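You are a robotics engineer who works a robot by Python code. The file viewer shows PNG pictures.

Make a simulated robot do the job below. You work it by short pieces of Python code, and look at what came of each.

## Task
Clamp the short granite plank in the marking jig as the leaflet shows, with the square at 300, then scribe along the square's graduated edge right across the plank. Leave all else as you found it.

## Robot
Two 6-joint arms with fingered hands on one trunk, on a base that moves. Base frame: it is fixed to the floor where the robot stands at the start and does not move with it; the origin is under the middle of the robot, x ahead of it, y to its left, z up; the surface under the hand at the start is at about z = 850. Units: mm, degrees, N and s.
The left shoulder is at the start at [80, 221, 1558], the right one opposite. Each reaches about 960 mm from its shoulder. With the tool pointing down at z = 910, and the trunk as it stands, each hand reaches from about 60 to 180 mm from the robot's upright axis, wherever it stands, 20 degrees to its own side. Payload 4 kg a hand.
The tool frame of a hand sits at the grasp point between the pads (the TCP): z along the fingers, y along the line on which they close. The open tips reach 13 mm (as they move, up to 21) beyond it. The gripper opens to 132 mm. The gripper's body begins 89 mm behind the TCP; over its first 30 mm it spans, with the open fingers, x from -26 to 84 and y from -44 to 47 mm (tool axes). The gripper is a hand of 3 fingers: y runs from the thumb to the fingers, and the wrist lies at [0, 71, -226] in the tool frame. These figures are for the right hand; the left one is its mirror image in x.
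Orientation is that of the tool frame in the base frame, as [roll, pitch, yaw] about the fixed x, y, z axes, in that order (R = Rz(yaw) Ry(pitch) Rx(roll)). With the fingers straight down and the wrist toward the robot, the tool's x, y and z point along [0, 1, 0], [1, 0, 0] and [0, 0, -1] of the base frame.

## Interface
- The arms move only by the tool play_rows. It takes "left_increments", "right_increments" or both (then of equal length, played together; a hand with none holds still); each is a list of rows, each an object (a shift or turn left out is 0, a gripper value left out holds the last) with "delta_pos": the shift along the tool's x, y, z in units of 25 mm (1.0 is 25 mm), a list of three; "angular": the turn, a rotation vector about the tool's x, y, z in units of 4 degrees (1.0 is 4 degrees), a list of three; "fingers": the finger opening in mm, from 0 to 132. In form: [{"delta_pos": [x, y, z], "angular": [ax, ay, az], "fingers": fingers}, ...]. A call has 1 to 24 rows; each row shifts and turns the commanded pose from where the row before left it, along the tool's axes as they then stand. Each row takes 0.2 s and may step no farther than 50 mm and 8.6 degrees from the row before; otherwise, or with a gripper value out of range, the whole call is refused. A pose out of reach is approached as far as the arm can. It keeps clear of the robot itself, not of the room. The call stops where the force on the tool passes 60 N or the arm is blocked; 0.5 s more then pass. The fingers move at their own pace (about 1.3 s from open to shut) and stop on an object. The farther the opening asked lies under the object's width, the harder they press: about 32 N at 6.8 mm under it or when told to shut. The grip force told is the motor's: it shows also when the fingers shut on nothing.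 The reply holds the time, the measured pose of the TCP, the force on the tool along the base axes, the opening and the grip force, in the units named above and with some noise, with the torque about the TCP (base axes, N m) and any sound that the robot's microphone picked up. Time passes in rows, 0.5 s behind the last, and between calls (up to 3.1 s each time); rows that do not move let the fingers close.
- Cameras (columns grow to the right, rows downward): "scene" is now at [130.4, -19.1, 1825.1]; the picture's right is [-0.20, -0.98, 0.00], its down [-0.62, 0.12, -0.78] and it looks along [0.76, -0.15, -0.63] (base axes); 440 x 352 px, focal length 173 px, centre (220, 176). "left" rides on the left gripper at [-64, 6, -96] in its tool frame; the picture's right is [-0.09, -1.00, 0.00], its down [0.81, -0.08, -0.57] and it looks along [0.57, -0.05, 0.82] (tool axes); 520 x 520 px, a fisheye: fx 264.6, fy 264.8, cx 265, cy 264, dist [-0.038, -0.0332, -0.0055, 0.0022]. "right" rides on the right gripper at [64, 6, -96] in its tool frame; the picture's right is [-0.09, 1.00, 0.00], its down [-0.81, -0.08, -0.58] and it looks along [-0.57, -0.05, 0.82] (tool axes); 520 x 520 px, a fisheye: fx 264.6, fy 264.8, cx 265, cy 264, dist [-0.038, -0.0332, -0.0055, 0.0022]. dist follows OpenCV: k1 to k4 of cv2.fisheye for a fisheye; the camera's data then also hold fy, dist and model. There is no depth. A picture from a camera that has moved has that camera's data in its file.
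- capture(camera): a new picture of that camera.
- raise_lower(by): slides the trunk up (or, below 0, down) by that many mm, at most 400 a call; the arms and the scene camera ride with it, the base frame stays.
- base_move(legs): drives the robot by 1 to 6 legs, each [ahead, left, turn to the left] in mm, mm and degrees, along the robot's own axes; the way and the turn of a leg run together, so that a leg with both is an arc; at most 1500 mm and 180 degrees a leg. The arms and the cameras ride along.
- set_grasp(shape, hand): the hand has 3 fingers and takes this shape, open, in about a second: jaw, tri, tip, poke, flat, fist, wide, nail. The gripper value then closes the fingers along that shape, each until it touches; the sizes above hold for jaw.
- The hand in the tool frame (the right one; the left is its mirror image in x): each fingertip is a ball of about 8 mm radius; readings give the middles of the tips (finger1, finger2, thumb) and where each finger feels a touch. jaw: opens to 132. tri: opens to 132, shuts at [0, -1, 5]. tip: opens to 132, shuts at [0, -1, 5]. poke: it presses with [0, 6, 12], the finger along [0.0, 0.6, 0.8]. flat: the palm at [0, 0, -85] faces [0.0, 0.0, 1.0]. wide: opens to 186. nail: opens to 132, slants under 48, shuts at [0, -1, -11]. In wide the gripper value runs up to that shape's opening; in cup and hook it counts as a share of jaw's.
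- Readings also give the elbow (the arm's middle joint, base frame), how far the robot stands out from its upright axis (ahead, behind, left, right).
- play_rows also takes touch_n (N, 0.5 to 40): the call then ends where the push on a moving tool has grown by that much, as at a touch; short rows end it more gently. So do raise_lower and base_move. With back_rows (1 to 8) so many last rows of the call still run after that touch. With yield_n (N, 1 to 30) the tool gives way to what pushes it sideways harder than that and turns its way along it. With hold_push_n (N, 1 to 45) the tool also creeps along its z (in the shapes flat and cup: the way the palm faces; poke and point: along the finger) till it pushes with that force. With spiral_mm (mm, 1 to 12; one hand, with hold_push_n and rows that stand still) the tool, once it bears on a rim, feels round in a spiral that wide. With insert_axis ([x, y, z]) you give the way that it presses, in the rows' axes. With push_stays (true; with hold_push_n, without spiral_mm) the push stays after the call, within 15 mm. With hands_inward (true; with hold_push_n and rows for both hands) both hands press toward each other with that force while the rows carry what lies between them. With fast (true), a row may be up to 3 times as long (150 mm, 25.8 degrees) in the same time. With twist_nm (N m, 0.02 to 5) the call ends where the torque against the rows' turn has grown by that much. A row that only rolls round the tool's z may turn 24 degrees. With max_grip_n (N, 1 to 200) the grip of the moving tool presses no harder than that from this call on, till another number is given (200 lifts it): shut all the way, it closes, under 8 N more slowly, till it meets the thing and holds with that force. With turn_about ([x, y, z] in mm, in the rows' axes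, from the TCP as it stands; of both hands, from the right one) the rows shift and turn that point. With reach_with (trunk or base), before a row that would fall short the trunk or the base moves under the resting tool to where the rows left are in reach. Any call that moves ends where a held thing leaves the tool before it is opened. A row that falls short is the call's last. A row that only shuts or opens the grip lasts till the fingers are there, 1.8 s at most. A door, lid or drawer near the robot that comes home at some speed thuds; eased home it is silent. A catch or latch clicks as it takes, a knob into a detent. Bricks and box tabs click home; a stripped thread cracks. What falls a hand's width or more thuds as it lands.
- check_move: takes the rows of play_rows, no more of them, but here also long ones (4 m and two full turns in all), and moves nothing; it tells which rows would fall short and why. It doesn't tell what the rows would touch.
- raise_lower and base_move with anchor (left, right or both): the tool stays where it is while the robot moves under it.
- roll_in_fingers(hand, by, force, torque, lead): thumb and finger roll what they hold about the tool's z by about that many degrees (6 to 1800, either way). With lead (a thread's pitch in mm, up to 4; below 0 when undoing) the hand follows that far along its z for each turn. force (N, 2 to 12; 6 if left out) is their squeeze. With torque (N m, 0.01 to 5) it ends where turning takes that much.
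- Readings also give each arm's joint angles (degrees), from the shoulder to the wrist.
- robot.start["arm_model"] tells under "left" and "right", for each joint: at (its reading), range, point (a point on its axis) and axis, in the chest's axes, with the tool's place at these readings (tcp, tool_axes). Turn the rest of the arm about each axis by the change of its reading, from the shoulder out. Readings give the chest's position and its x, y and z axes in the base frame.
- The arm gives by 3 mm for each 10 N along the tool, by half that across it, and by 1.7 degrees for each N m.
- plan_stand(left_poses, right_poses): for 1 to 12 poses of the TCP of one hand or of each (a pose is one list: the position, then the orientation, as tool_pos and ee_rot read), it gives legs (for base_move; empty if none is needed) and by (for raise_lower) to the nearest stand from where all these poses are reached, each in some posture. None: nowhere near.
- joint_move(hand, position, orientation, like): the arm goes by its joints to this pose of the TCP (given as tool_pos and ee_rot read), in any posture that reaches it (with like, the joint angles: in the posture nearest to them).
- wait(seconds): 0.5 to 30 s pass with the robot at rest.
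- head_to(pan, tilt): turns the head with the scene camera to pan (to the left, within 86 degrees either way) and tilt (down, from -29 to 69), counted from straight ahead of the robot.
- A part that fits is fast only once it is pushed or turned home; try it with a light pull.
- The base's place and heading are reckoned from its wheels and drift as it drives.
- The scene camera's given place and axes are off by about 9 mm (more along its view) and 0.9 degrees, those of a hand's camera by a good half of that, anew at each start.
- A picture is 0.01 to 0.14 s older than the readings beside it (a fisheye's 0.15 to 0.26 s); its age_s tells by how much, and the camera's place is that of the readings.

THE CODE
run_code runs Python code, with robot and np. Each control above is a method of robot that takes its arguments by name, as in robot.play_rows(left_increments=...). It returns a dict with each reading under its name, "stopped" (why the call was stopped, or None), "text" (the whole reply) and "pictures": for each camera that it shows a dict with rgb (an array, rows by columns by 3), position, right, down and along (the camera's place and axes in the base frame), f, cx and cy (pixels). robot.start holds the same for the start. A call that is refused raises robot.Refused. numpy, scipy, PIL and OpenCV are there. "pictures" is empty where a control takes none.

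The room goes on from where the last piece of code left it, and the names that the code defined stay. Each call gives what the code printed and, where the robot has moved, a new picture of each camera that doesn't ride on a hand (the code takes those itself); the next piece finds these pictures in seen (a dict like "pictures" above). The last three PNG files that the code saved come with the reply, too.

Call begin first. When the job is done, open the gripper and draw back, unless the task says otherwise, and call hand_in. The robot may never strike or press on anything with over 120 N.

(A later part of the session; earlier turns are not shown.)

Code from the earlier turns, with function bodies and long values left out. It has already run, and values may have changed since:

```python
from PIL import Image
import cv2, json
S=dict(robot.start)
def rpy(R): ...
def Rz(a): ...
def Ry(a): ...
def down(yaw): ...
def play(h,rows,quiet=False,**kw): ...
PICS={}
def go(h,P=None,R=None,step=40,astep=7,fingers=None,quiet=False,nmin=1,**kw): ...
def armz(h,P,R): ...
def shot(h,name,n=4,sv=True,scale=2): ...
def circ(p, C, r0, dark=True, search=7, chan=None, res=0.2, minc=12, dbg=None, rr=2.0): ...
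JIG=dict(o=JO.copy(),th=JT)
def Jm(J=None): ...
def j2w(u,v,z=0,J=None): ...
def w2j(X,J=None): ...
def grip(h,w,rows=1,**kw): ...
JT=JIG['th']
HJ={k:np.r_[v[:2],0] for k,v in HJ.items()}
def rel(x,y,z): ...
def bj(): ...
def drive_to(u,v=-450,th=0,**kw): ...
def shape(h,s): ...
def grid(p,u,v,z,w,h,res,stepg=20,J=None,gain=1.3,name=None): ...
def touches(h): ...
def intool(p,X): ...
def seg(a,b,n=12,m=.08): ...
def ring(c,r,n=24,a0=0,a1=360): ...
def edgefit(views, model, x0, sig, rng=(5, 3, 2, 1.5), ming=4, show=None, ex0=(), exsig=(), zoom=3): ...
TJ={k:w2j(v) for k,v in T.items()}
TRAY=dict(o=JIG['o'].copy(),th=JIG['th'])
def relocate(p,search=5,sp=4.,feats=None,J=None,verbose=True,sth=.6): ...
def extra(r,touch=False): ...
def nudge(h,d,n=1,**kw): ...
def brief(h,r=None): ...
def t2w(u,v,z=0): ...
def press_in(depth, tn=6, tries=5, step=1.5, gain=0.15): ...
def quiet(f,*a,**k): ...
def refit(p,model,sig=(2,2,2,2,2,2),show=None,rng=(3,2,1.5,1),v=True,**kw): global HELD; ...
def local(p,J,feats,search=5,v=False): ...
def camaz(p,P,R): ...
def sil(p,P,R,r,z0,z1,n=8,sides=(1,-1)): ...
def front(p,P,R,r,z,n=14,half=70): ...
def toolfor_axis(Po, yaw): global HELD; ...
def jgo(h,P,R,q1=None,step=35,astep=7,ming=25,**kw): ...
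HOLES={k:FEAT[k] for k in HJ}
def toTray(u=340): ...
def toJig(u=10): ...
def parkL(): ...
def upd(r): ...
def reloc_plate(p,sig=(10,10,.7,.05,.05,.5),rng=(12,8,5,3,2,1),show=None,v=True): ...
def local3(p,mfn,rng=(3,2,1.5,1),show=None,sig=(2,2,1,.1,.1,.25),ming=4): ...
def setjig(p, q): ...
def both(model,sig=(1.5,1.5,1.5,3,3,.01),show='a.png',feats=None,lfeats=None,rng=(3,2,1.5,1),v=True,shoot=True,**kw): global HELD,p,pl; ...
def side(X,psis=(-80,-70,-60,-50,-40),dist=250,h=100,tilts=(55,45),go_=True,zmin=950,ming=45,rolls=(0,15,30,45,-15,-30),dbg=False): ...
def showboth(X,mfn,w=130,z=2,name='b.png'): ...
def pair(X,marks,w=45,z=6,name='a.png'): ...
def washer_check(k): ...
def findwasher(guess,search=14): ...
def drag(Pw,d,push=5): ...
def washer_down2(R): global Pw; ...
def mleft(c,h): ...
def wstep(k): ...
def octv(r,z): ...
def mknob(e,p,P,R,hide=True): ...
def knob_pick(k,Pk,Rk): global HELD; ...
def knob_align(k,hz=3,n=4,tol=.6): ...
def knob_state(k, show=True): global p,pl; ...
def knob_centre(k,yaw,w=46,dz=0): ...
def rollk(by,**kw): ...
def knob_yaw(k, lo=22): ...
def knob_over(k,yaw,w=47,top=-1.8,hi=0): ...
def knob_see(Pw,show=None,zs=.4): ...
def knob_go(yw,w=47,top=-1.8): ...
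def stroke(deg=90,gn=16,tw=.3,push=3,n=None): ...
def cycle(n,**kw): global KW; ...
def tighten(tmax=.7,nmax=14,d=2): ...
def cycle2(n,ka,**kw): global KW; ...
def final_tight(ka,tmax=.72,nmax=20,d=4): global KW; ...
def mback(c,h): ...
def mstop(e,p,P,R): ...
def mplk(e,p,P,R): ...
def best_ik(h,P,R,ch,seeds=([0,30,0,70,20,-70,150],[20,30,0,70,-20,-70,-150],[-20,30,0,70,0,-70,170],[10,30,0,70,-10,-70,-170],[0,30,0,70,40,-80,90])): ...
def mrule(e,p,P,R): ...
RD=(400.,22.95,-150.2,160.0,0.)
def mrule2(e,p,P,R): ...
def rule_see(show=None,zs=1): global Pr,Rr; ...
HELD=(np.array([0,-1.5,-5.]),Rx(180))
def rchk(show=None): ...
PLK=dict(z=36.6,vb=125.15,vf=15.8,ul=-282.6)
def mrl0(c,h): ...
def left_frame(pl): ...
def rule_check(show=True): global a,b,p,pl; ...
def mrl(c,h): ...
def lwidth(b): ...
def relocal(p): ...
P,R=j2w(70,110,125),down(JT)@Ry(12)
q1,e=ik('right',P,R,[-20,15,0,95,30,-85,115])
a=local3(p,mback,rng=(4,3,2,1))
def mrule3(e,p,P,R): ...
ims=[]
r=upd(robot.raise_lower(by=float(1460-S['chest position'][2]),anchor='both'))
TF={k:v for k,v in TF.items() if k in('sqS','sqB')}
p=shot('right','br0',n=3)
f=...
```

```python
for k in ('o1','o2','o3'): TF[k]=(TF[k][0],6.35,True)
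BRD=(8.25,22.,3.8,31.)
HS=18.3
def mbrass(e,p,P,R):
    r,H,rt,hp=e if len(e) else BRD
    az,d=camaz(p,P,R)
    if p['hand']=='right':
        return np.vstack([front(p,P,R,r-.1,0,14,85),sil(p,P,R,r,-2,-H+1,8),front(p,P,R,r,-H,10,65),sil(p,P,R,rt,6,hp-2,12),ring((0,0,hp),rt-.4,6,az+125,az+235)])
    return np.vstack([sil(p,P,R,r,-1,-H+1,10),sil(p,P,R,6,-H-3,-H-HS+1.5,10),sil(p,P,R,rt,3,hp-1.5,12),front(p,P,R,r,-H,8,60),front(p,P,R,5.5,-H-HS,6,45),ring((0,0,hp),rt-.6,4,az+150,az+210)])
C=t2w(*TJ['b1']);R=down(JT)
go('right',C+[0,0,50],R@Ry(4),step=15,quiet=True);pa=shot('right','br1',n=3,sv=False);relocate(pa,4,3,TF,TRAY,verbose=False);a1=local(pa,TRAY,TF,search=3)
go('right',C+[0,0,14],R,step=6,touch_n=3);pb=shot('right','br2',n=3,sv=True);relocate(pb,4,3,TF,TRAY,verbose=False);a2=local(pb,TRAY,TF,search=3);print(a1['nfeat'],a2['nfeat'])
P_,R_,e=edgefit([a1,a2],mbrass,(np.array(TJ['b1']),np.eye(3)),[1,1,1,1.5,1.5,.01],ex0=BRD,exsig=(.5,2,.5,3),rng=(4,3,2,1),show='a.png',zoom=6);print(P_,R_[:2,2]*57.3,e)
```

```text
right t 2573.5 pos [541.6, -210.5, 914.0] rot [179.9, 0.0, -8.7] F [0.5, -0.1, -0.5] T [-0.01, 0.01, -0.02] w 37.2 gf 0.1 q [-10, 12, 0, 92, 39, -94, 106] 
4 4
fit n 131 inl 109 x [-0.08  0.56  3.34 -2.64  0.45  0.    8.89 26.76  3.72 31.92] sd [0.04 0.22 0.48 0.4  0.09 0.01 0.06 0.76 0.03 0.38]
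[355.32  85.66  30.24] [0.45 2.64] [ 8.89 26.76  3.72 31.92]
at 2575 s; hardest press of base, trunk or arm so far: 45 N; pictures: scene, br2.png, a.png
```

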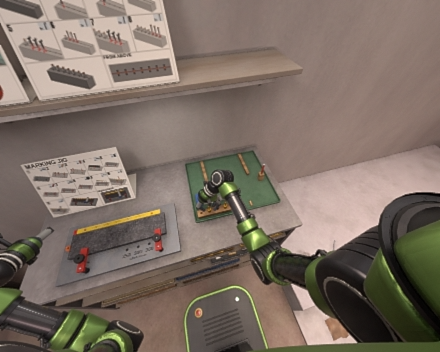

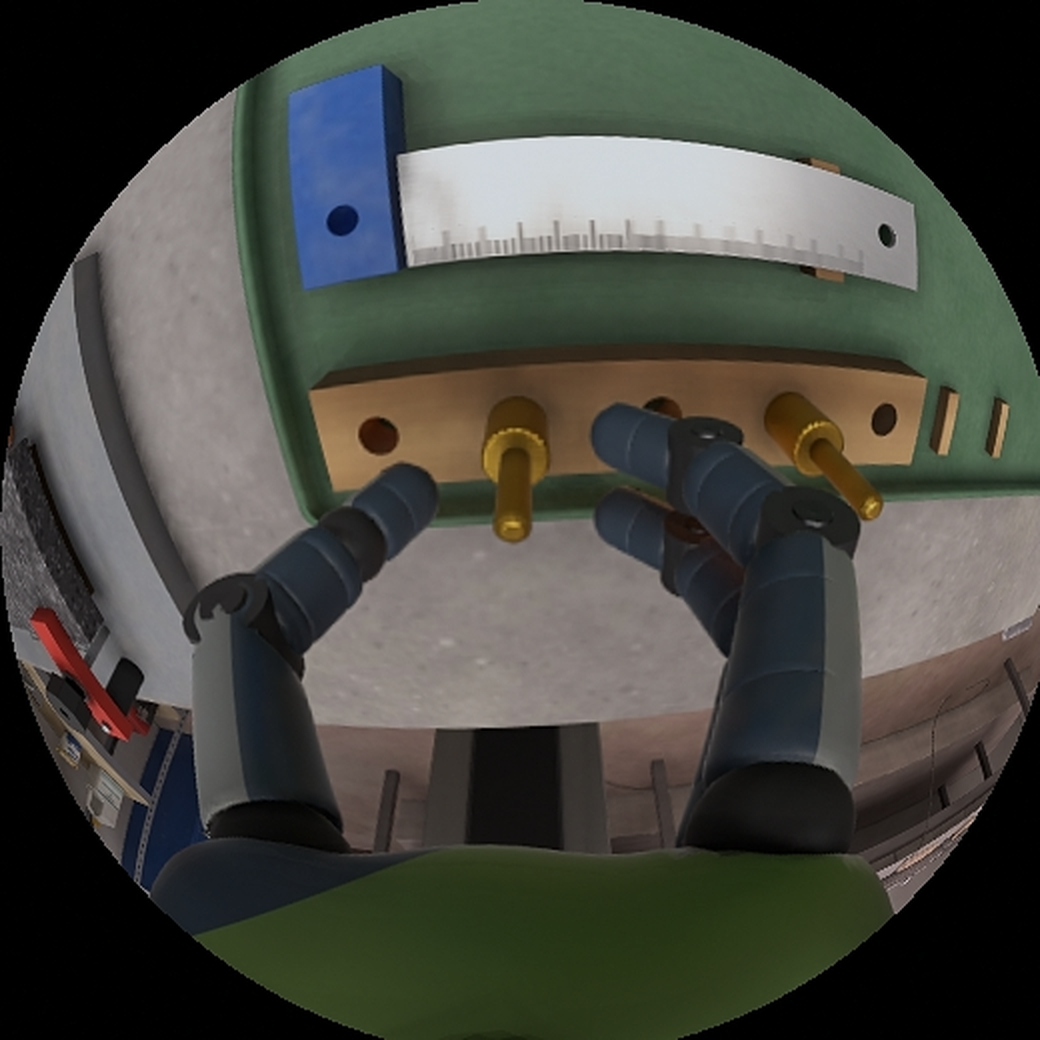

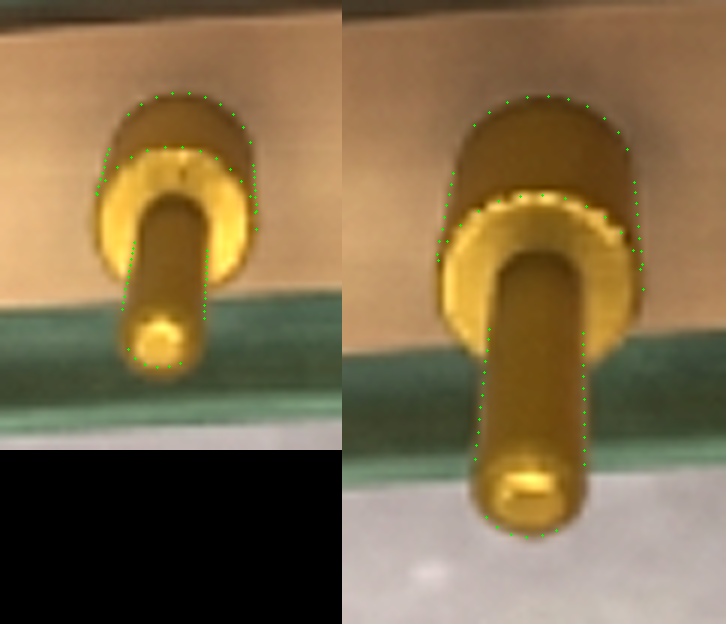

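```python
P_,R_,e=edgefit([a1,a2],mbrass,(np.array(TJ['b1']),np.eye(3)),[1,1,2,.1,.1,.01],ex0=(9,22,3.75,31),exsig=(.5,2,.5,3),rng=(4,3,2,1));print(P_,R_[:2,2]*57.3,e)
BRD=tuple(e)
def brass_see(Pw,show=None):
    p=shot('right','t',n=2,sv=False);P,R,e=quiet(edgefit,[p],mbrass,(Pw,np.eye(3)),[3,3,.7,.2,.2,.01],rng=(6,4,3,2,1),show=show,zoom=5);print('  pin in tool',intool(p,P));return P,intool(p,P)
def brass_pick(Pw,R,off,gn=15):
    global HELD
    go('right',Pw-R@off+[0,0,8],R,step=5,astep=4,touch_n=3,quiet=True);assert not S['stopped']
    for i in range(4):
        Pw,e=brass_see(Pw);d=R@(e-off);print('   d',d)
        if np.linalg.norm(d[:2])<.8 and abs(d[2])<1.2: break
        nudge('right',d,2,touch_n=3,quiet=True);assert not S['stopped']
    grip('right',0,max_grip_n=gn);touches('right');Pw,e=brass_see(Pw)
    r=nudge('right',[0,0,30],10,touch_n=10)
    HELD=(e,R.T@np.eye(3));p=shot('right','t',n=3);refit(p,mbrass,sig=(1,1,1,2,2,.01),show='a.png',zoom=5);touches('right')
    print('axis in world',(p['tool'][1]@HELD[1])[:2,2]*57.3)
Pw=t2w(*P_);Pw,e=brass_see(Pw)
brass_pick(Pw,down(JT),np.array([0,2.5,-1.]))
```

```text
fit n 128 inl 104 x [-0.23 -0.35  0.65 -0.01 -0.01  0.    8.89 23.35  3.84 31.32] sd [0.05 0.26 0.59 0.1  0.06 0.01 0.06 0.28 0.04 0.28]
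[355.17  84.75  27.55] [-0.01  0.01] [ 8.89 23.35  3.84 31.32]
  pin in tool [ 3.23  0.13 12.72]
  pin in tool [-1.92  3.74  6.31]
   d [-2.07 -0.95 -7.31]
  pin in tool [-0.13  1.06 -1.64]
   d [0.07 1.45 0.64]
  pin in tool [0.45 3.34 0.02]
   d [ 0.33 -0.89 -1.02]
  pin in tool [ 0.18  2.14 -2.13]
   d [0.23 0.33 1.13]
right t 2585.4 pos [544.8, -208.7, 898.4] rot [179.9, 0.0, -8.2] F [0.1, -0.3, 0.0] T [-0.02, -0.03, -0.02] w 8.3 gf 14.0 q [-10, 12, 0, 88, 39, -92, 104] 
right_touch [[7.5, 7.2, 4.7], [-7.4, 6.2, 4.8], [1.0, -7.3, 4.4]]
  pin in tool [ 0.76  2.64 -3.37]
right t 2588.9 pos [544.8, -208.9, 929.3] rot [-179.8, 0.0, -8.0] F [-0.4, -1.1, -0.9] T [-0.02, 0.01, 0.01] w 8.5 gf 15.2 q [-10, 13, 0, 93, 40, -96, 107] 
held [ 0.4   2.6  -2.64] [ 2.14 -0.74  8.17] fit n 52 inl 45 
right_touch [[7.4, 6.4, 4.5], [-7.0, 6.4, 5.1], [1.0, -7.7, 2.5]]
axis in world [-0.71 -2.24]
at 2590 s; hardest press of base, trunk or arm so far: 45 N; pictures: scene, t.png, a.png
```

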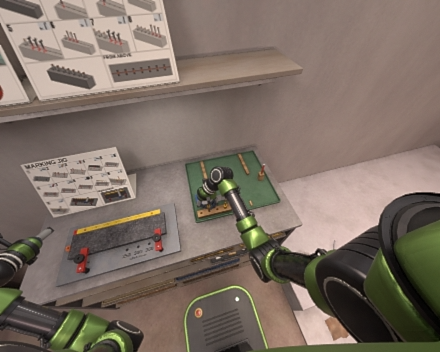

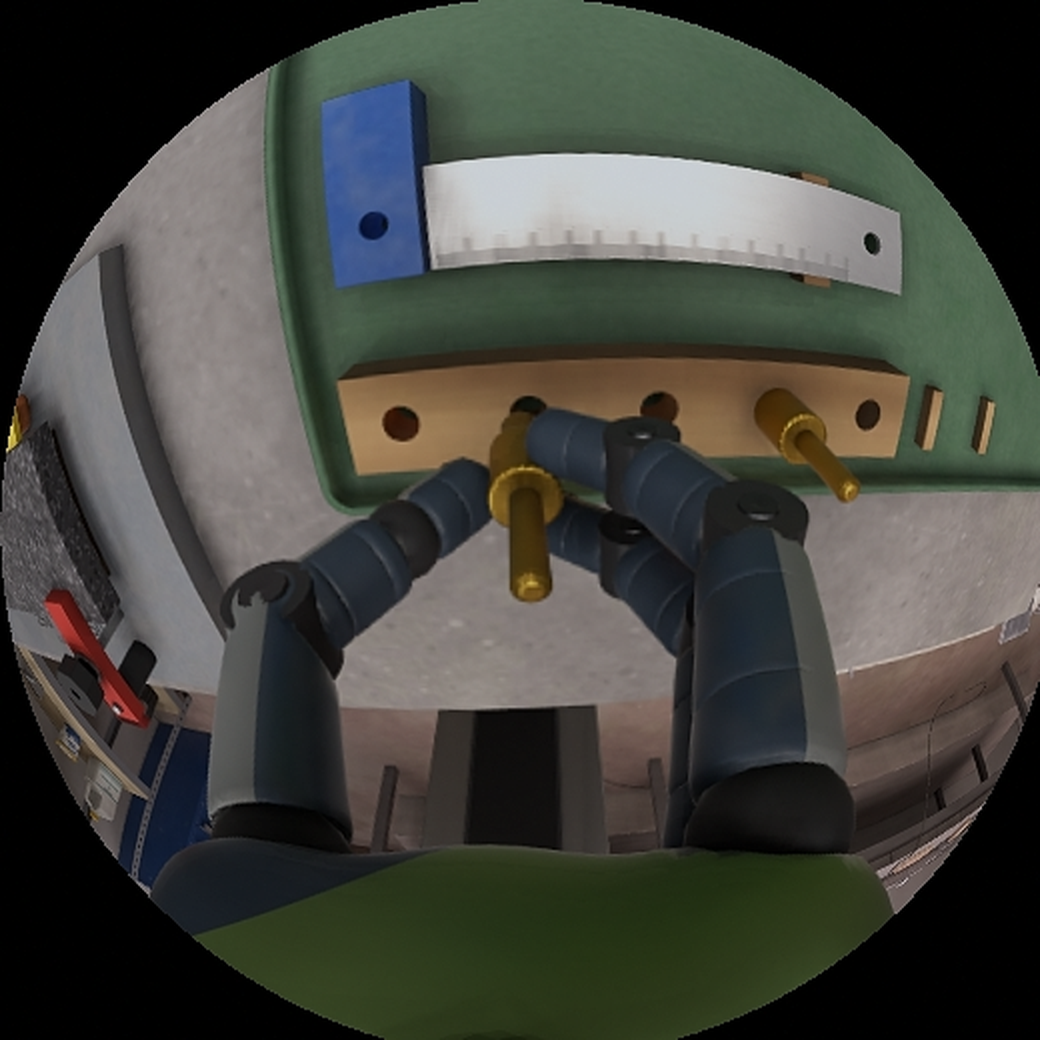

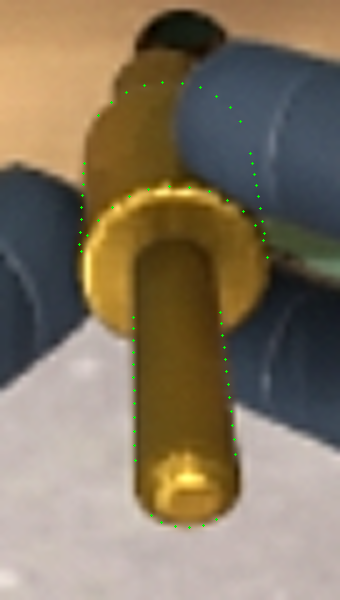

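```python
_mb=mbrass
def mbrassh(e,p,P,R):
    r,H,rt,hp=BRD;az,d=camaz(p,P,R)
    if p['hand']=='right':
        return np.vstack([ring((0,0,0),r-.1,16,az-100,az+100),ring((0,0,0),r,4,az+105,az+135),sil(p,P,R,r,-8,-H+1,8,sides=(1,)),ring((0,0,-H),r,6,az+10,az+75),sil(p,P,R,rt,6,hp-2,12),ring((0,0,hp),rt-.4,6,az+125,az+235),ring((0,0,-H-HS),5.6,5,az+0,az+70)])
    return np.vstack([sil(p,P,R,r,-H+7,-H+1,4),sil(p,P,R,6,-H-3,-H-HS+1.5,12),sil(p,P,R,rt,hp-12,hp-1.5,6),front(p,P,R,r,-H,8,60),front(p,P,R,5.5,-H-HS,6,45)])
TF['b1h']=(np.r_[TJ['b1'][:2],4.8],6.35,True)
toJig(40)
P,R=toolfor_axis(j2w(0,140,125),15);R=R@Ry(8);print(armz('right',P,R))
jgo('right',P,R,step=25,astep=5,quiet=True)
p=shot('right','t',n=2,sv=True);BH={k:HOLES[k] for k in ('B250','B300','B350')}
relocate(p,14,8,BH);a=local3(p,mback,rng=(4,3,2,1));setjig(p,a);print(a['nfeat'],JIG);refit(p,mbrassh,sig=(1,1,1,2,2,.01),show='a.png',zoom=5)
```

```text
base [ 69.8 179.3  -8.6] stop None
(np.float64(1.417097628481509e-13), array([ 305.,   -4., 1138.]), array([ 418.,   22., 1141.]), array([ 631.,   69., 1221.]), array([ 633.,  113., 1167.]), array([-21.19,  25.78,   0.  ,  84.45,  37.18, -96.61, 102.33]))
reloc ['B250', 'B300', 'B350'] [-1.02  4.74  0.21 -0.05] rms 0.07 {'o': array([514.59, 157.52, 873.13]), 'th': np.float64(-8.692763642508321)}
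115 inl 114 {'o': array([514.65, 157.61, 873.25]), 'th': np.float64(-8.69519193361009)}
held [-0.09  2.19 -1.08] [1.59 0.22 0.01] fit n 63 inl 50
at 2599 s; hardest press of base, trunk or arm so far: 45 N; pictures: scene, t.png, a.png
```

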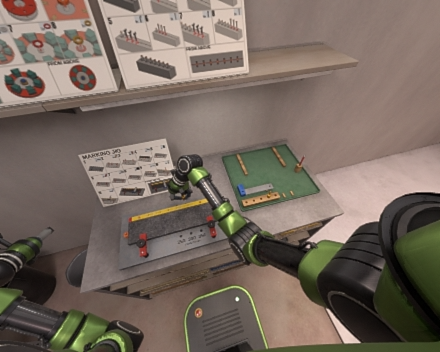

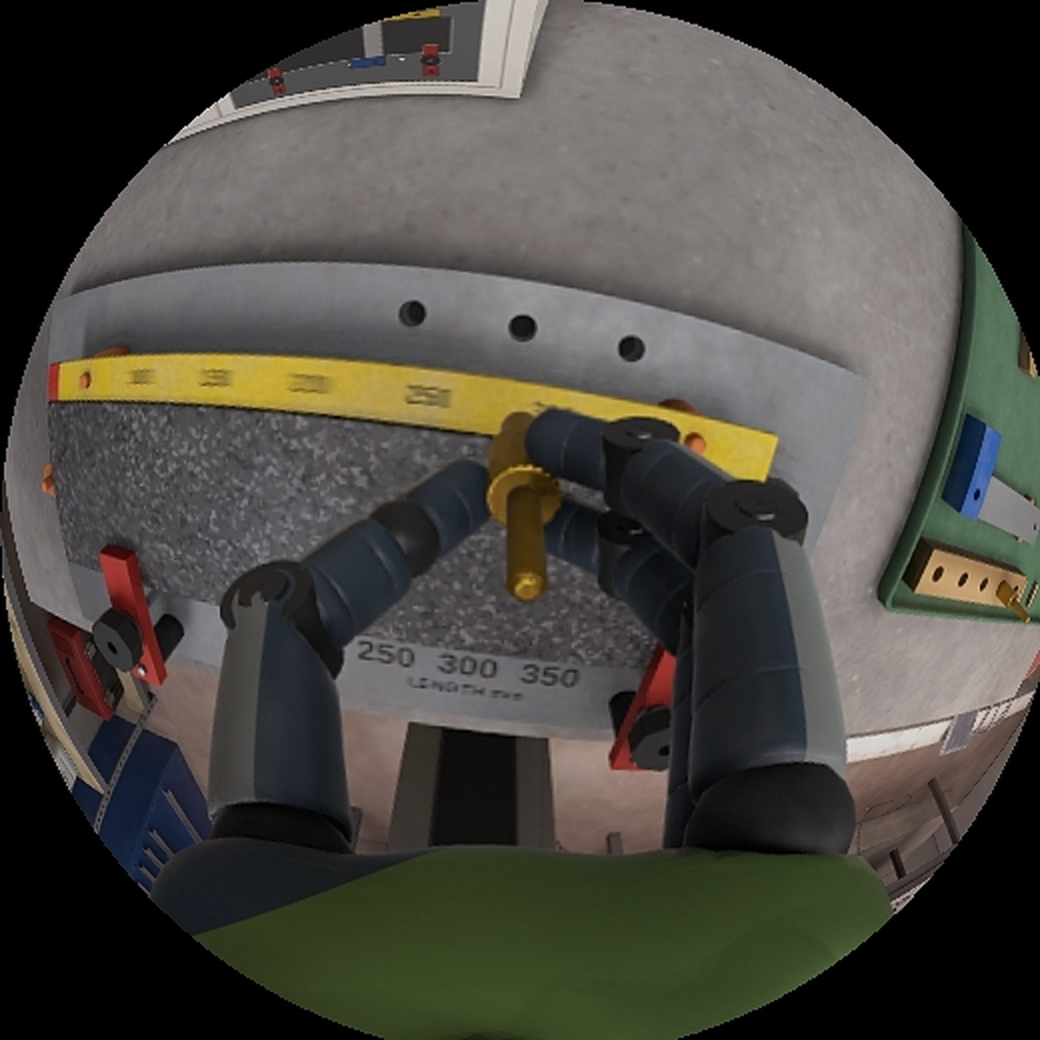

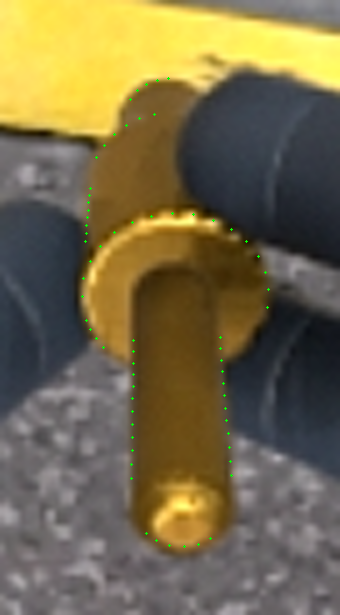

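```python
LB=BRD[1]+HS
go('right',*toolfor_axis(j2w(0,170,LB+30),15),step=12,astep=3,quiet=True)
go('right',*toolfor_axis(j2w(0,169,LB+9),15),step=5,astep=3,touch_n=3)
grip('left',131,quiet=True)
side(j2w(0,168,20),psis=(-95,-100,-90,-85),h=115,dist=260,zmin=945)
def mback2(c,h):
    o=[seg((-200,189.9,0),(188.1,189.9,0),60,.02)]+[ring(HJ[k],6.15,16) for k in ('B250','B350')]
    if h=='left': o+=[ring(HJ['B300'],6.15,16),seg((-190,PLK['vf'],PLK['z']),(-60,PLK['vf'],PLK['z']),16)]
    else: o+=[ring(HJ['B300'],6.15,10,20,160),seg((188.1,120,0),(188.1,185,0),10)]
    return np.vstack(o)
MF=mback2
P,R,e=both(mbrassh,sig=(1,1,1,2,2,.01));print(P-R[:,2]*LB-HJ['B300']);showboth((0,168,20),MF,w=70,z=4)
```

```text
right t 2602.2 pos [681.5, 133.6, 921.9] rot [178.4, -0.1, 6.1] F [0.1, -0.9, -0.4] T [-0.04, 0.03, -0.03] w 8.1 gf 14.6 q [-20, 34, 0, 60, 38, -89, 96] 
  side -95 55 15 [ 20.  13.   0.  87.  67. -70. 164.] gap 81 low 965 leaf 108
feat 99 inl 97 / 84 inl 61 fit n 105 inl 68 held [ 0.45  2.19 -2.92] [ 1.69  0.01 -0.  ] | in jig [  0.26 169.7   51.9 ] axis [ 0.23 -0.01] []
[ 0.04  1.72 10.24]
at 2610 s; hardest press of base, trunk or arm so far: 45 N; pictures: scene, a.png, b.png
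```

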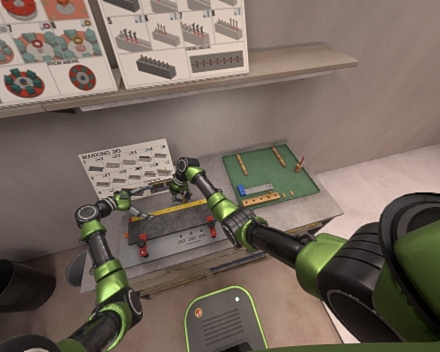

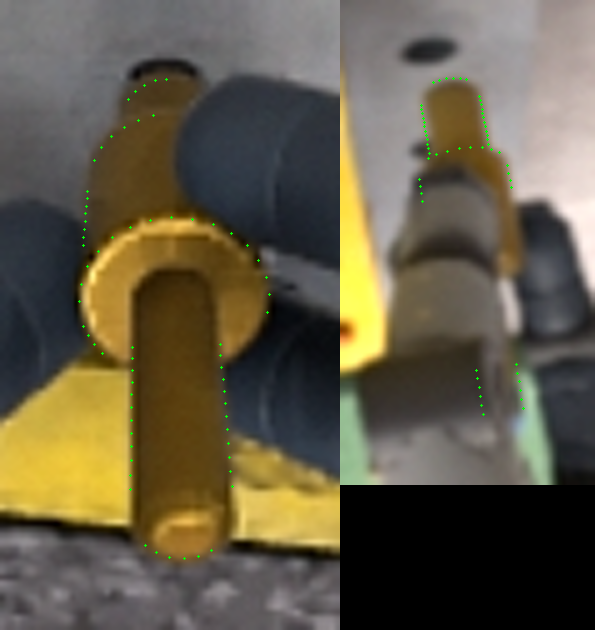

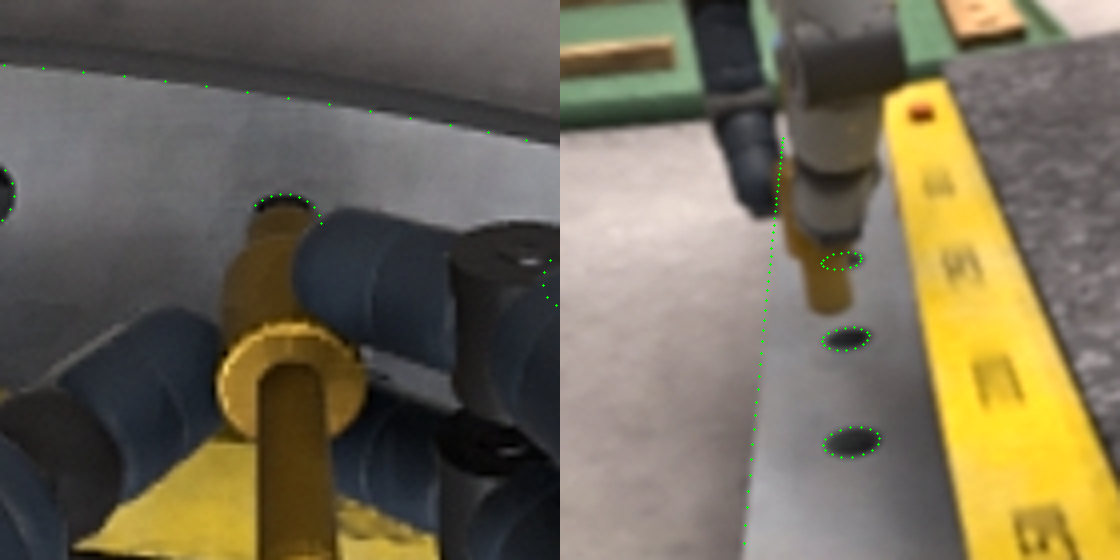

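```python
def brass_align(k,hz=3.5,n=5,tol=.6):
    for i in range(n):
        P,R,e=both(mbrassh,sig=(1,1,1,1,1,.01),v=False);tip=P-R[:,2]*LB-HJ[k];print('tip err',tip,'axis',R[:2,2]*57.3,'held',HELD[0],'feat',PICS['aL']['nfeat'],PICS['bL']['nfeat'])
        if np.linalg.norm(tip[:2])<tol and abs(tip[2]-hz)<1.8: break
        nudge('right',Jm()@np.array([-tip[0],-tip[1],hz-tip[2]]),3,quiet=True,touch_n=4)
    return tip
tip=brass_align('B300')
d=press_in(tip[2]+HS+1.5,tn=5)
P,R,e=both(mbrassh,sig=(1,1,1,1,1,.01),v=True,show=None);print(P-R[:,2]*LB-HJ['B300']);showboth((0,168,20),MF,w=70,z=4);brief('right');touches('right')
```

```text
tip err [ 0.46  1.43 10.71] axis [-0.18  1.27] held [ 1.07  2.46 -3.35] feat 100 inl 97 84 inl 61
tip err [-0.31  0.46  3.95] axis [-0.09  0.5 ] held [ 0.97  2.48 -3.73] feat 100 inl 96 81 inl 55
  down 21.6 of 23.8 F [-2.3  0.4  2.1] 
feat 85 inl 83 / 78 inl 62 fit n 88 inl 57 held [ 1.43  1.92 -5.44] [1.96 2.78 0.08] | in jig [ -0.68 168.78  25.39] axis [-0.34  2.6 ] []
[ -0.48  -1.1  -16.22]
right t 2623.1 pos [681.3, 133.4, 893.6] rot [178.4, -0.2, 6.3] F [-2.7, 1.1, 2.9] T [0.03, 0.07, 0.0] w 8.5 gf 15.6 q [-20, 34, 0, 54, 38, -85, 93] 
right_touch [[8.6, 7.3, 4.2], [-7.3, 6.1, 4.4], [1.3, -7.2, 4.5]]
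at 2623 s; hardest press of base, trunk or arm so far: 45 N; pictures: scene, a.png, b.png
```

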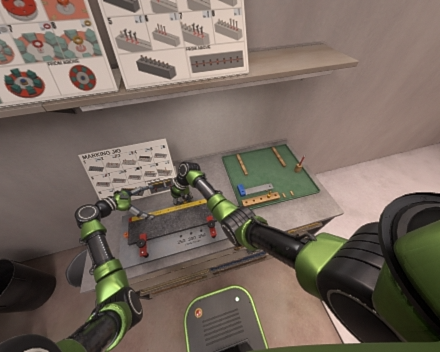

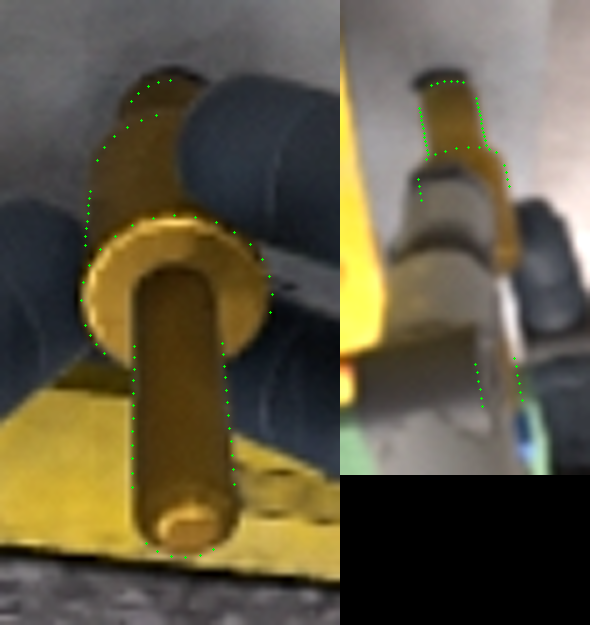

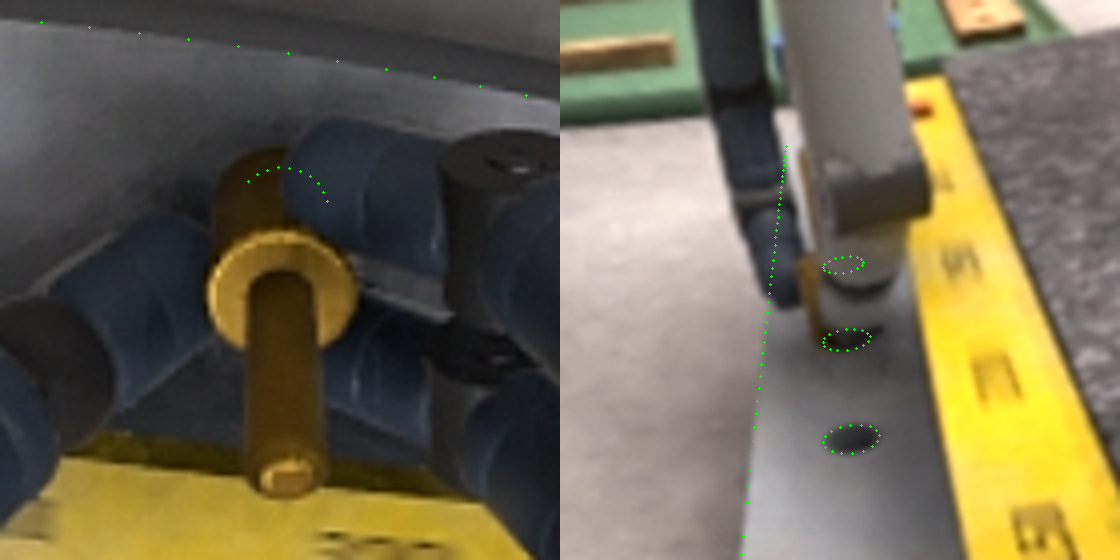

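```python
z0=S['right_tool_pos'][2];play('right',[{}]*6,hold_push_n=6);print(S['right_tool_pos'][2]-z0)
nudge('right',[0,0,1.5],1,quiet=True)
grip('right',15,quiet=True);nudge('right',[0,0,12],4,touch_n=4,quiet=True);grip('right',28,quiet=True)
nudge('right',[0,0,48],8,touch_n=4)
p=shot('right','t',n=3,sv=False);pl=shot('left','tl',n=4,sv=False)
def mback3(c,h): return np.vstack([seg((-200,189.9,0),(188.1,189.9,0),60,.02)]+[ring(HJ[k],6.15,16) for k in (('B250','B350') if h=='right' else ('B250',))]+([seg((-190,PLK['vf'],PLK['z']),(-60,PLK['vf'],PLK['z']),16)] if h=='left' else []))
a=local3(p,mback3,rng=(5,3,2,1));b=local3(pl,mback3,rng=(5,3,2,1))
def mbrass_in(e,p,P,R):
    r,H,rt,hp=e if len(e) else BRD
    az,d=camaz(p,P,R)
    if p['hand']=='right': return mbrass(e,p,P,R)
    return np.vstack([sil(p,P,R,r,-1,-H+1,10),sil(p,P,R,rt,5,hp-2,12),front(p,P,R,r,-H,8,60),front(p,P,R,r,0,8,60),ring((0,0,hp),rt-.8,4,az+150,az+210)])
P,R,e=edgefit([a,b],mbrass_in,(np.array([0,168,23.5]),np.eye(3)),[1,1,2,2,2,.01],ex0=BRD,exsig=(.2,1,.1,1),show='a.png',zoom=6,rng=(4,3,2,1));print(P,R[:2,2]*57.3,e,'foot',P-R[:,2]*e[1])
```

```text
right t 2624.4 pos [681.2, 133.6, 893.5] rot [178.4, -0.2, 6.3] F [-2.4, 0.7, 3.2] T [-0.02, 0.05, 0.02] w 8.4 gf 15.1 q [-20, 34, 0, 55, 38, -85, 93] 
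-0.10000000000002274
right t 2631.3 pos [681.4, 133.0, 949.9] rot [178.4, 0.0, 6.2] F [-0.4, -0.5, -0.1] T [-0.01, 0.0, 0.0] w 27.8 gf 0.0 q [-20, 34, 0, 65, 38, -93, 99] 
fit n 125 inl 107 x [-0.4   0.32  0.53  0.17 -0.13  0.    8.57 23.35  3.63 32.26] sd [0.05 0.04 0.21 0.13 0.13 0.01 0.05 0.23 0.04 0.29]
[ -0.4  168.32  24.03] [-0.13 -0.17] [ 8.57 23.35  3.63 32.26] foot [ -0.35 168.39   0.68]
at 2635 s; hardest press of base, trunk or arm so far: 45 N; pictures: scene, a.png
```

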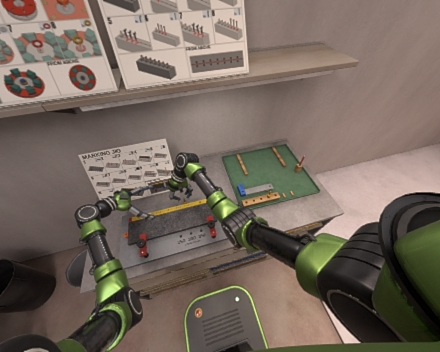

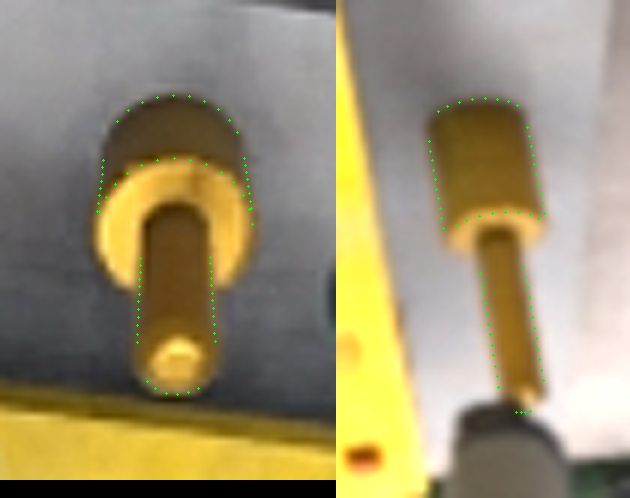

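```python
BRD=(8.75,23.35,3.7,31.8);LB=BRD[1]+HS
parkL()
go('right',j2w(20,120,125),down(JT)@Ry(10),step=20,quiet=True)
toTray(300);grip('right',38,max_grip_n=200,quiet=True)
jgo('right',t2w(430,60,120),down(JT)@Ry(20),quiet=True)
p=shot('right','t',n=2,sv=False);relocate(p,12,10,TF,TRAY,verbose=False);relocate(p,3,3,TF,TRAY)
R=down(JT)@Ry(20);Pw=t2w(440.7,83.0,27.5)
go('right',Pw+[0,0,45],R,step=12,quiet=True);Pw,e=brass_see(Pw)
go('right',Pw+[0,0,18],R,step=6,quiet=True,touch_n=3);Pw,e=brass_see(Pw,'b.png')
brass_pick(Pw,R,np.array([2.9,2.0,-3.0]))
```

```text
park low 952 leaf 113
base [ 23.8 -68.   -9. ] stop None
reloc ['sqS', 'sqB', 'o1', 'o2', 'b1h'] [ 0.01 -0.01  0.02  0.  ] rms 0.16 {'o': array([512.03, 156.46, 873.61]), 'th': np.float64(-8.650463489178804)}
  pin in tool [-15.51   0.08  39.23]
  pin in tool [-8.03  0.22 18.05]
  pin in tool [1.43 1.74 7.56]
   d [  2.24  -0.06 -10.42]
  pin in tool [ 4.05  2.83 -4.35]
   d [ 0.5  -0.91  1.66]
  pin in tool [  4.32   1.9  -11.42]
   d [-1.52  0.32  8.4 ]
  pin in tool [ 4.38  1.26 -3.74]
   d [1.23 0.57 1.21]
right t 2663.6 pos [526.9, -288.8, 907.0] rot [179.7, -20.0, -8.2] F [1.3, 2.1, 4.3] T [-0.02, -0.03, 0.01] w 6.3 gf 5.1 q [-1, -1, 0, 103, 40, -84, 86] 
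right_touch [[7.2, 6.7, 12.4], [-7.9, 10.0, 7.4], [-1.2, -4.6, 7.9]]
  pin in tool [-11.41   0.75  22.23]
right t 2667.2 pos [527.3, -289.3, 934.7] rot [179.8, -19.9, -8.3] F [0.7, -0.2, 0.8] T [-0.01, -0.01, 0.01] w 0.1 gf 8.4 q [-1, 0, 0, 107, 40, -87, 89] STOP
   > stopped in row 10 (right hand): the held thing left the tool; the commanded pose is now the measured one
held [-11.54  -0.11  21.67] [10.27 12.42  7.82] fit n 21 inl 19 
axis in world [-7.28 -7.31]
at 2670 s; hardest press of base, trunk or arm so far: 45 N; pictures: scene, b.png, t.png, a.png
```

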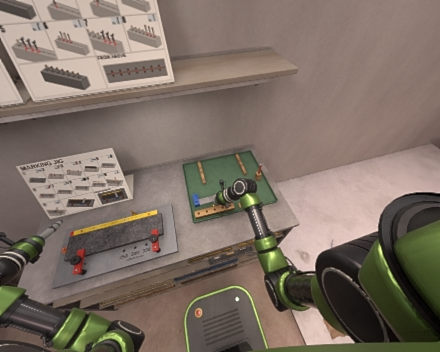

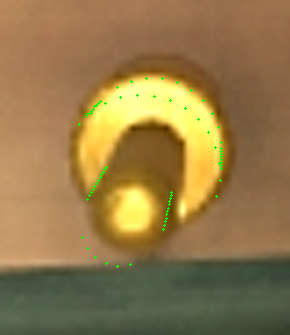

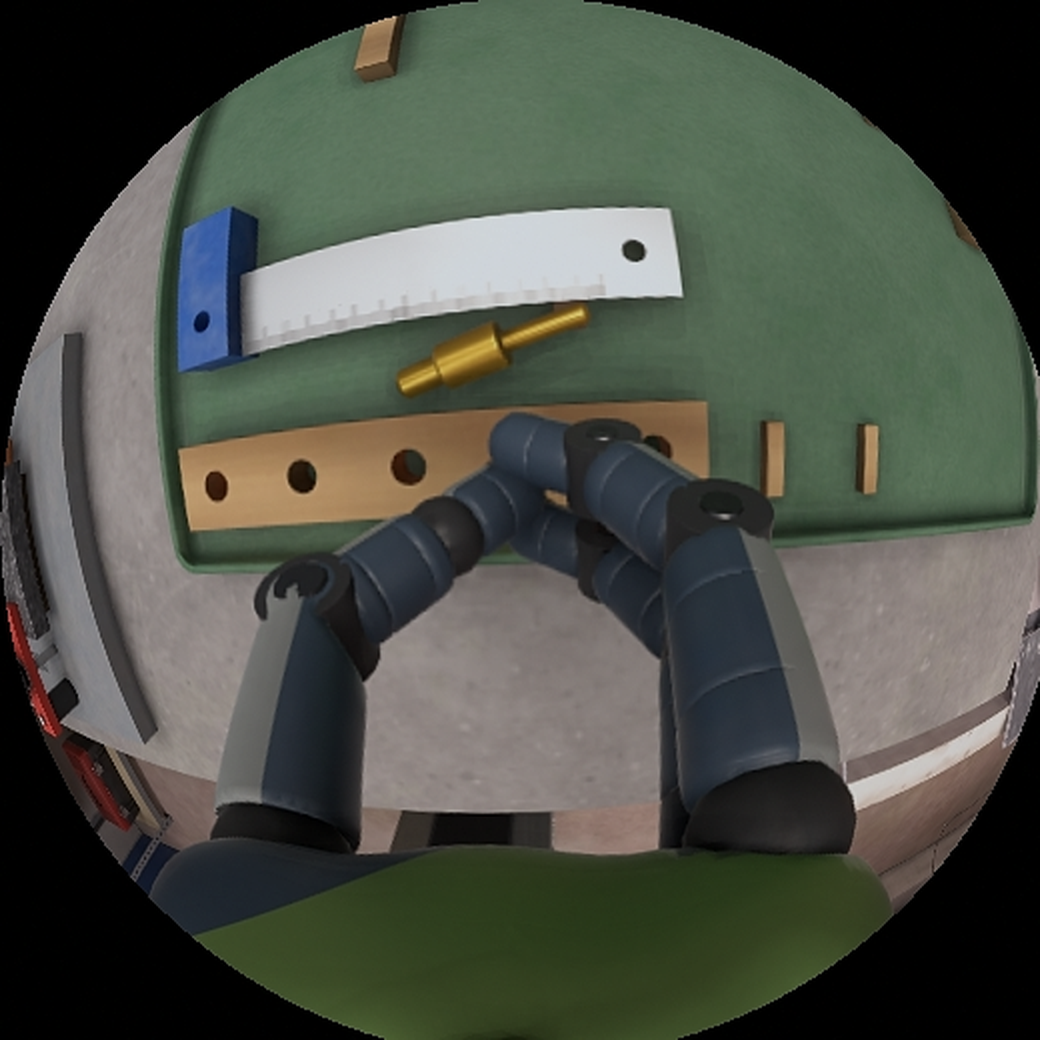

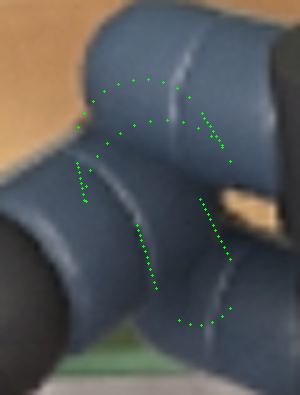

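```python
TF['b2h']=(np.r_[440.7,83.0,4.8],6.35,True)
grip('right',60,max_grip_n=200,quiet=True)
go('right',t2w(430,62,70),down(JT)@Ry(8),step=12,quiet=True)
p=shot('right','fp0',n=4);relocate(p,5,4,TF,TRAY);a1=local(p,TRAY,TF,search=3)
im=grid(p,440,125,-6.7,200,110,.16,10,J=TRAY,name='a.png')
```

```text
reloc ['sqS', 'sqB', 'o1', 'o2', 'o3', 'b1h', 'b2h'] [ 1.7  -0.02 -0.73  0.11] rms 1.69 {'o': array([512.92, 156.44, 872.88]), 'th': np.float64(-8.542635193621262)}
at 2677 s; hardest press of base, trunk or arm so far: 45 N; pictures: scene, fp0.png, a.png
```

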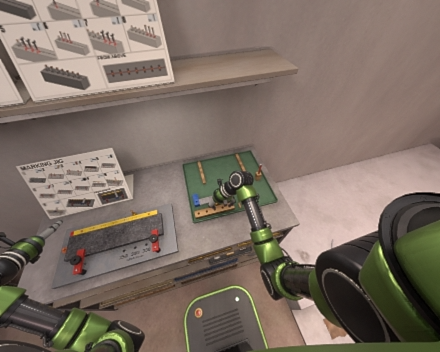

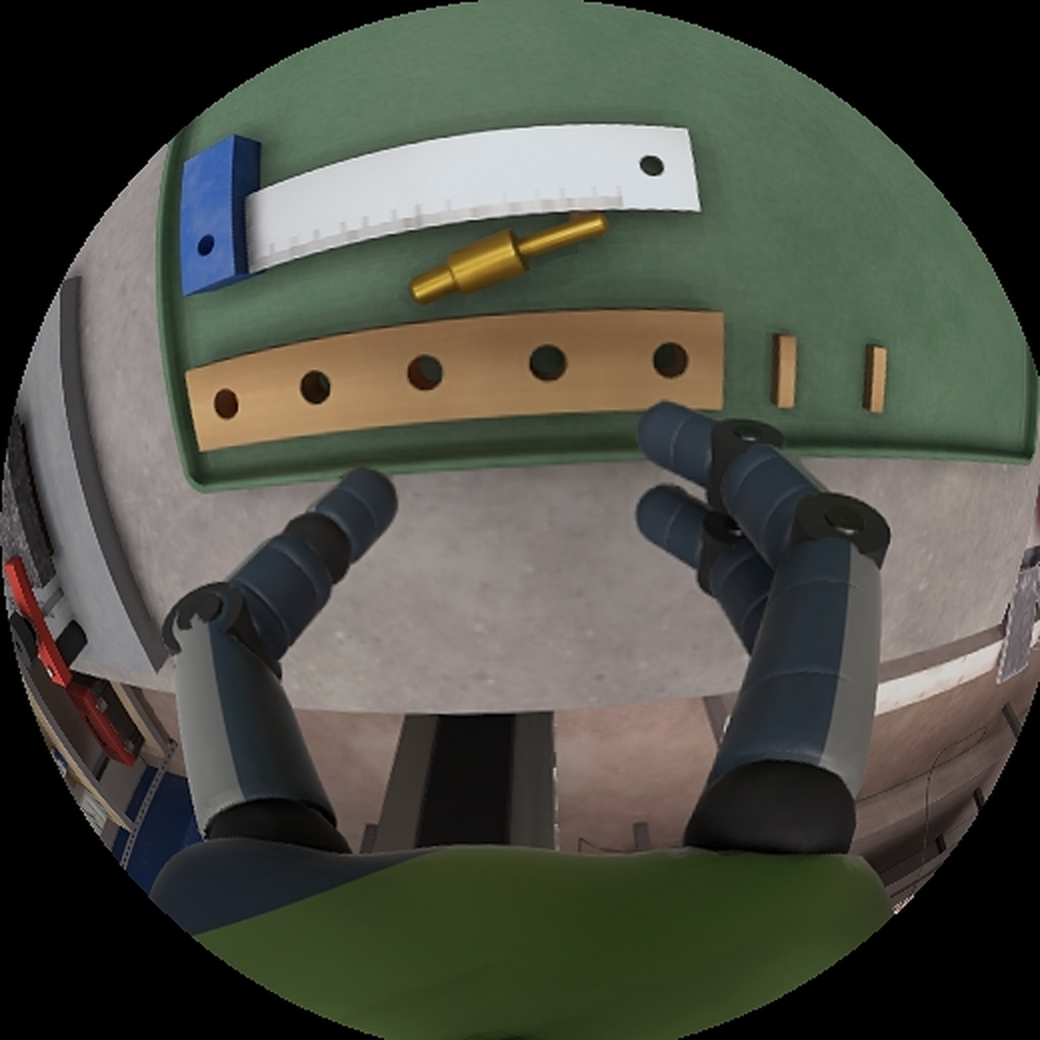

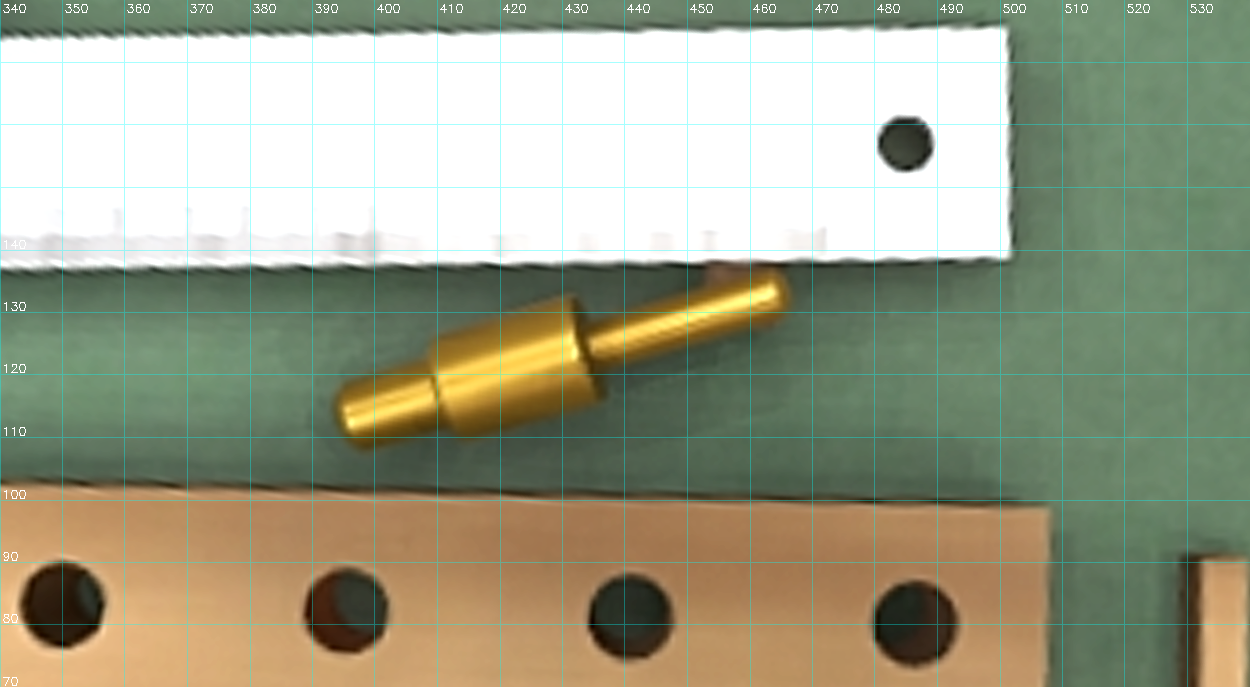

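```python
TF.pop('sqS');TF.pop('sqB')
relocate(p,3,3,TF,TRAY);a1=local(p,TRAY,TF,search=3)
go('right',t2w(370,95,75),down(JT)@Ry(5),step=15,quiet=True)
p=shot('right','fp1',n=4);relocate(p,4,3,TF,TRAY);a2=local(p,TRAY,TF,search=3);print(a1['nfeat'],a2['nfeat'])
SQ=(168.,184.,18.,14.,-14.,-18.,50.,10.4)
def msq(e,p,P,R):
    xh,xe,w,xi,xo,y0,y1,h=e if len(e) else SQ
    return np.vstack([seg((xi+12,w,0),(xe,w,0),40,.02),seg((xi+6,-w,0),(xe,-w,0),40,.02),seg((xe,-w,0),(xe,w,0),10),ring((xh,0,0),4.25,16),ring((0,0,h),4.25,16),
      seg((xo,y0,h),(xo,y1,h),16),seg((xi,y0,h),(xi,y1,h),16),seg((xo,y0,h),(xi,y0,h),8),seg((xo,y1,h),(xi,y1,h),8)])
P_,R_,e=edgefit([a1,a2],msq,(np.array([315.8,153.4,-.7]),Rz(1)),[3,3,1.5,.1,.3,2],ex0=SQ,exsig=(1,3,2,2,2,2,3,2),rng=(6,4,3,2,1),show='a.png',zoom=2);print(P_,rpy(R_),e)
```

```text
reloc ['o1', 'o2', 'o3', 'b1h', 'b2h'] [-0.15  0.03 -0.15 -0.03] rms 0.17 {'o': array([512.99, 156.48, 872.74]), 'th': np.float64(-8.57247295297171)}
reloc ['o1', 'o2', 'o3', 'b1h'] [-0.69  0.12  0.79 -0.1 ] rms 0.16 {'o': array([512.96, 156.66, 873.53]), 'th': np.float64(-8.670626282951478)}
5 4
fit n 340 inl 339 x [  0.48   0.5   -0.26   0.03  -0.14  -0.39 167.27 183.23  17.88  13.69 -14.29 -17.7   49.41  11.39] sd [0.12 0.05 0.27 0.09 0.12 0.02 0.15 0.16 0.02 0.09 0.09 0.07 0.1  0.3 ]
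[316.27 153.91  -0.96] [ 0.03 -0.14  0.61] [167.27 183.23  17.88  13.69 -14.29 -17.7   49.41  11.39]
at 2680 s; hardest press of base, trunk or arm so far: 45 N; pictures: scene, fp1.png, a.png
```

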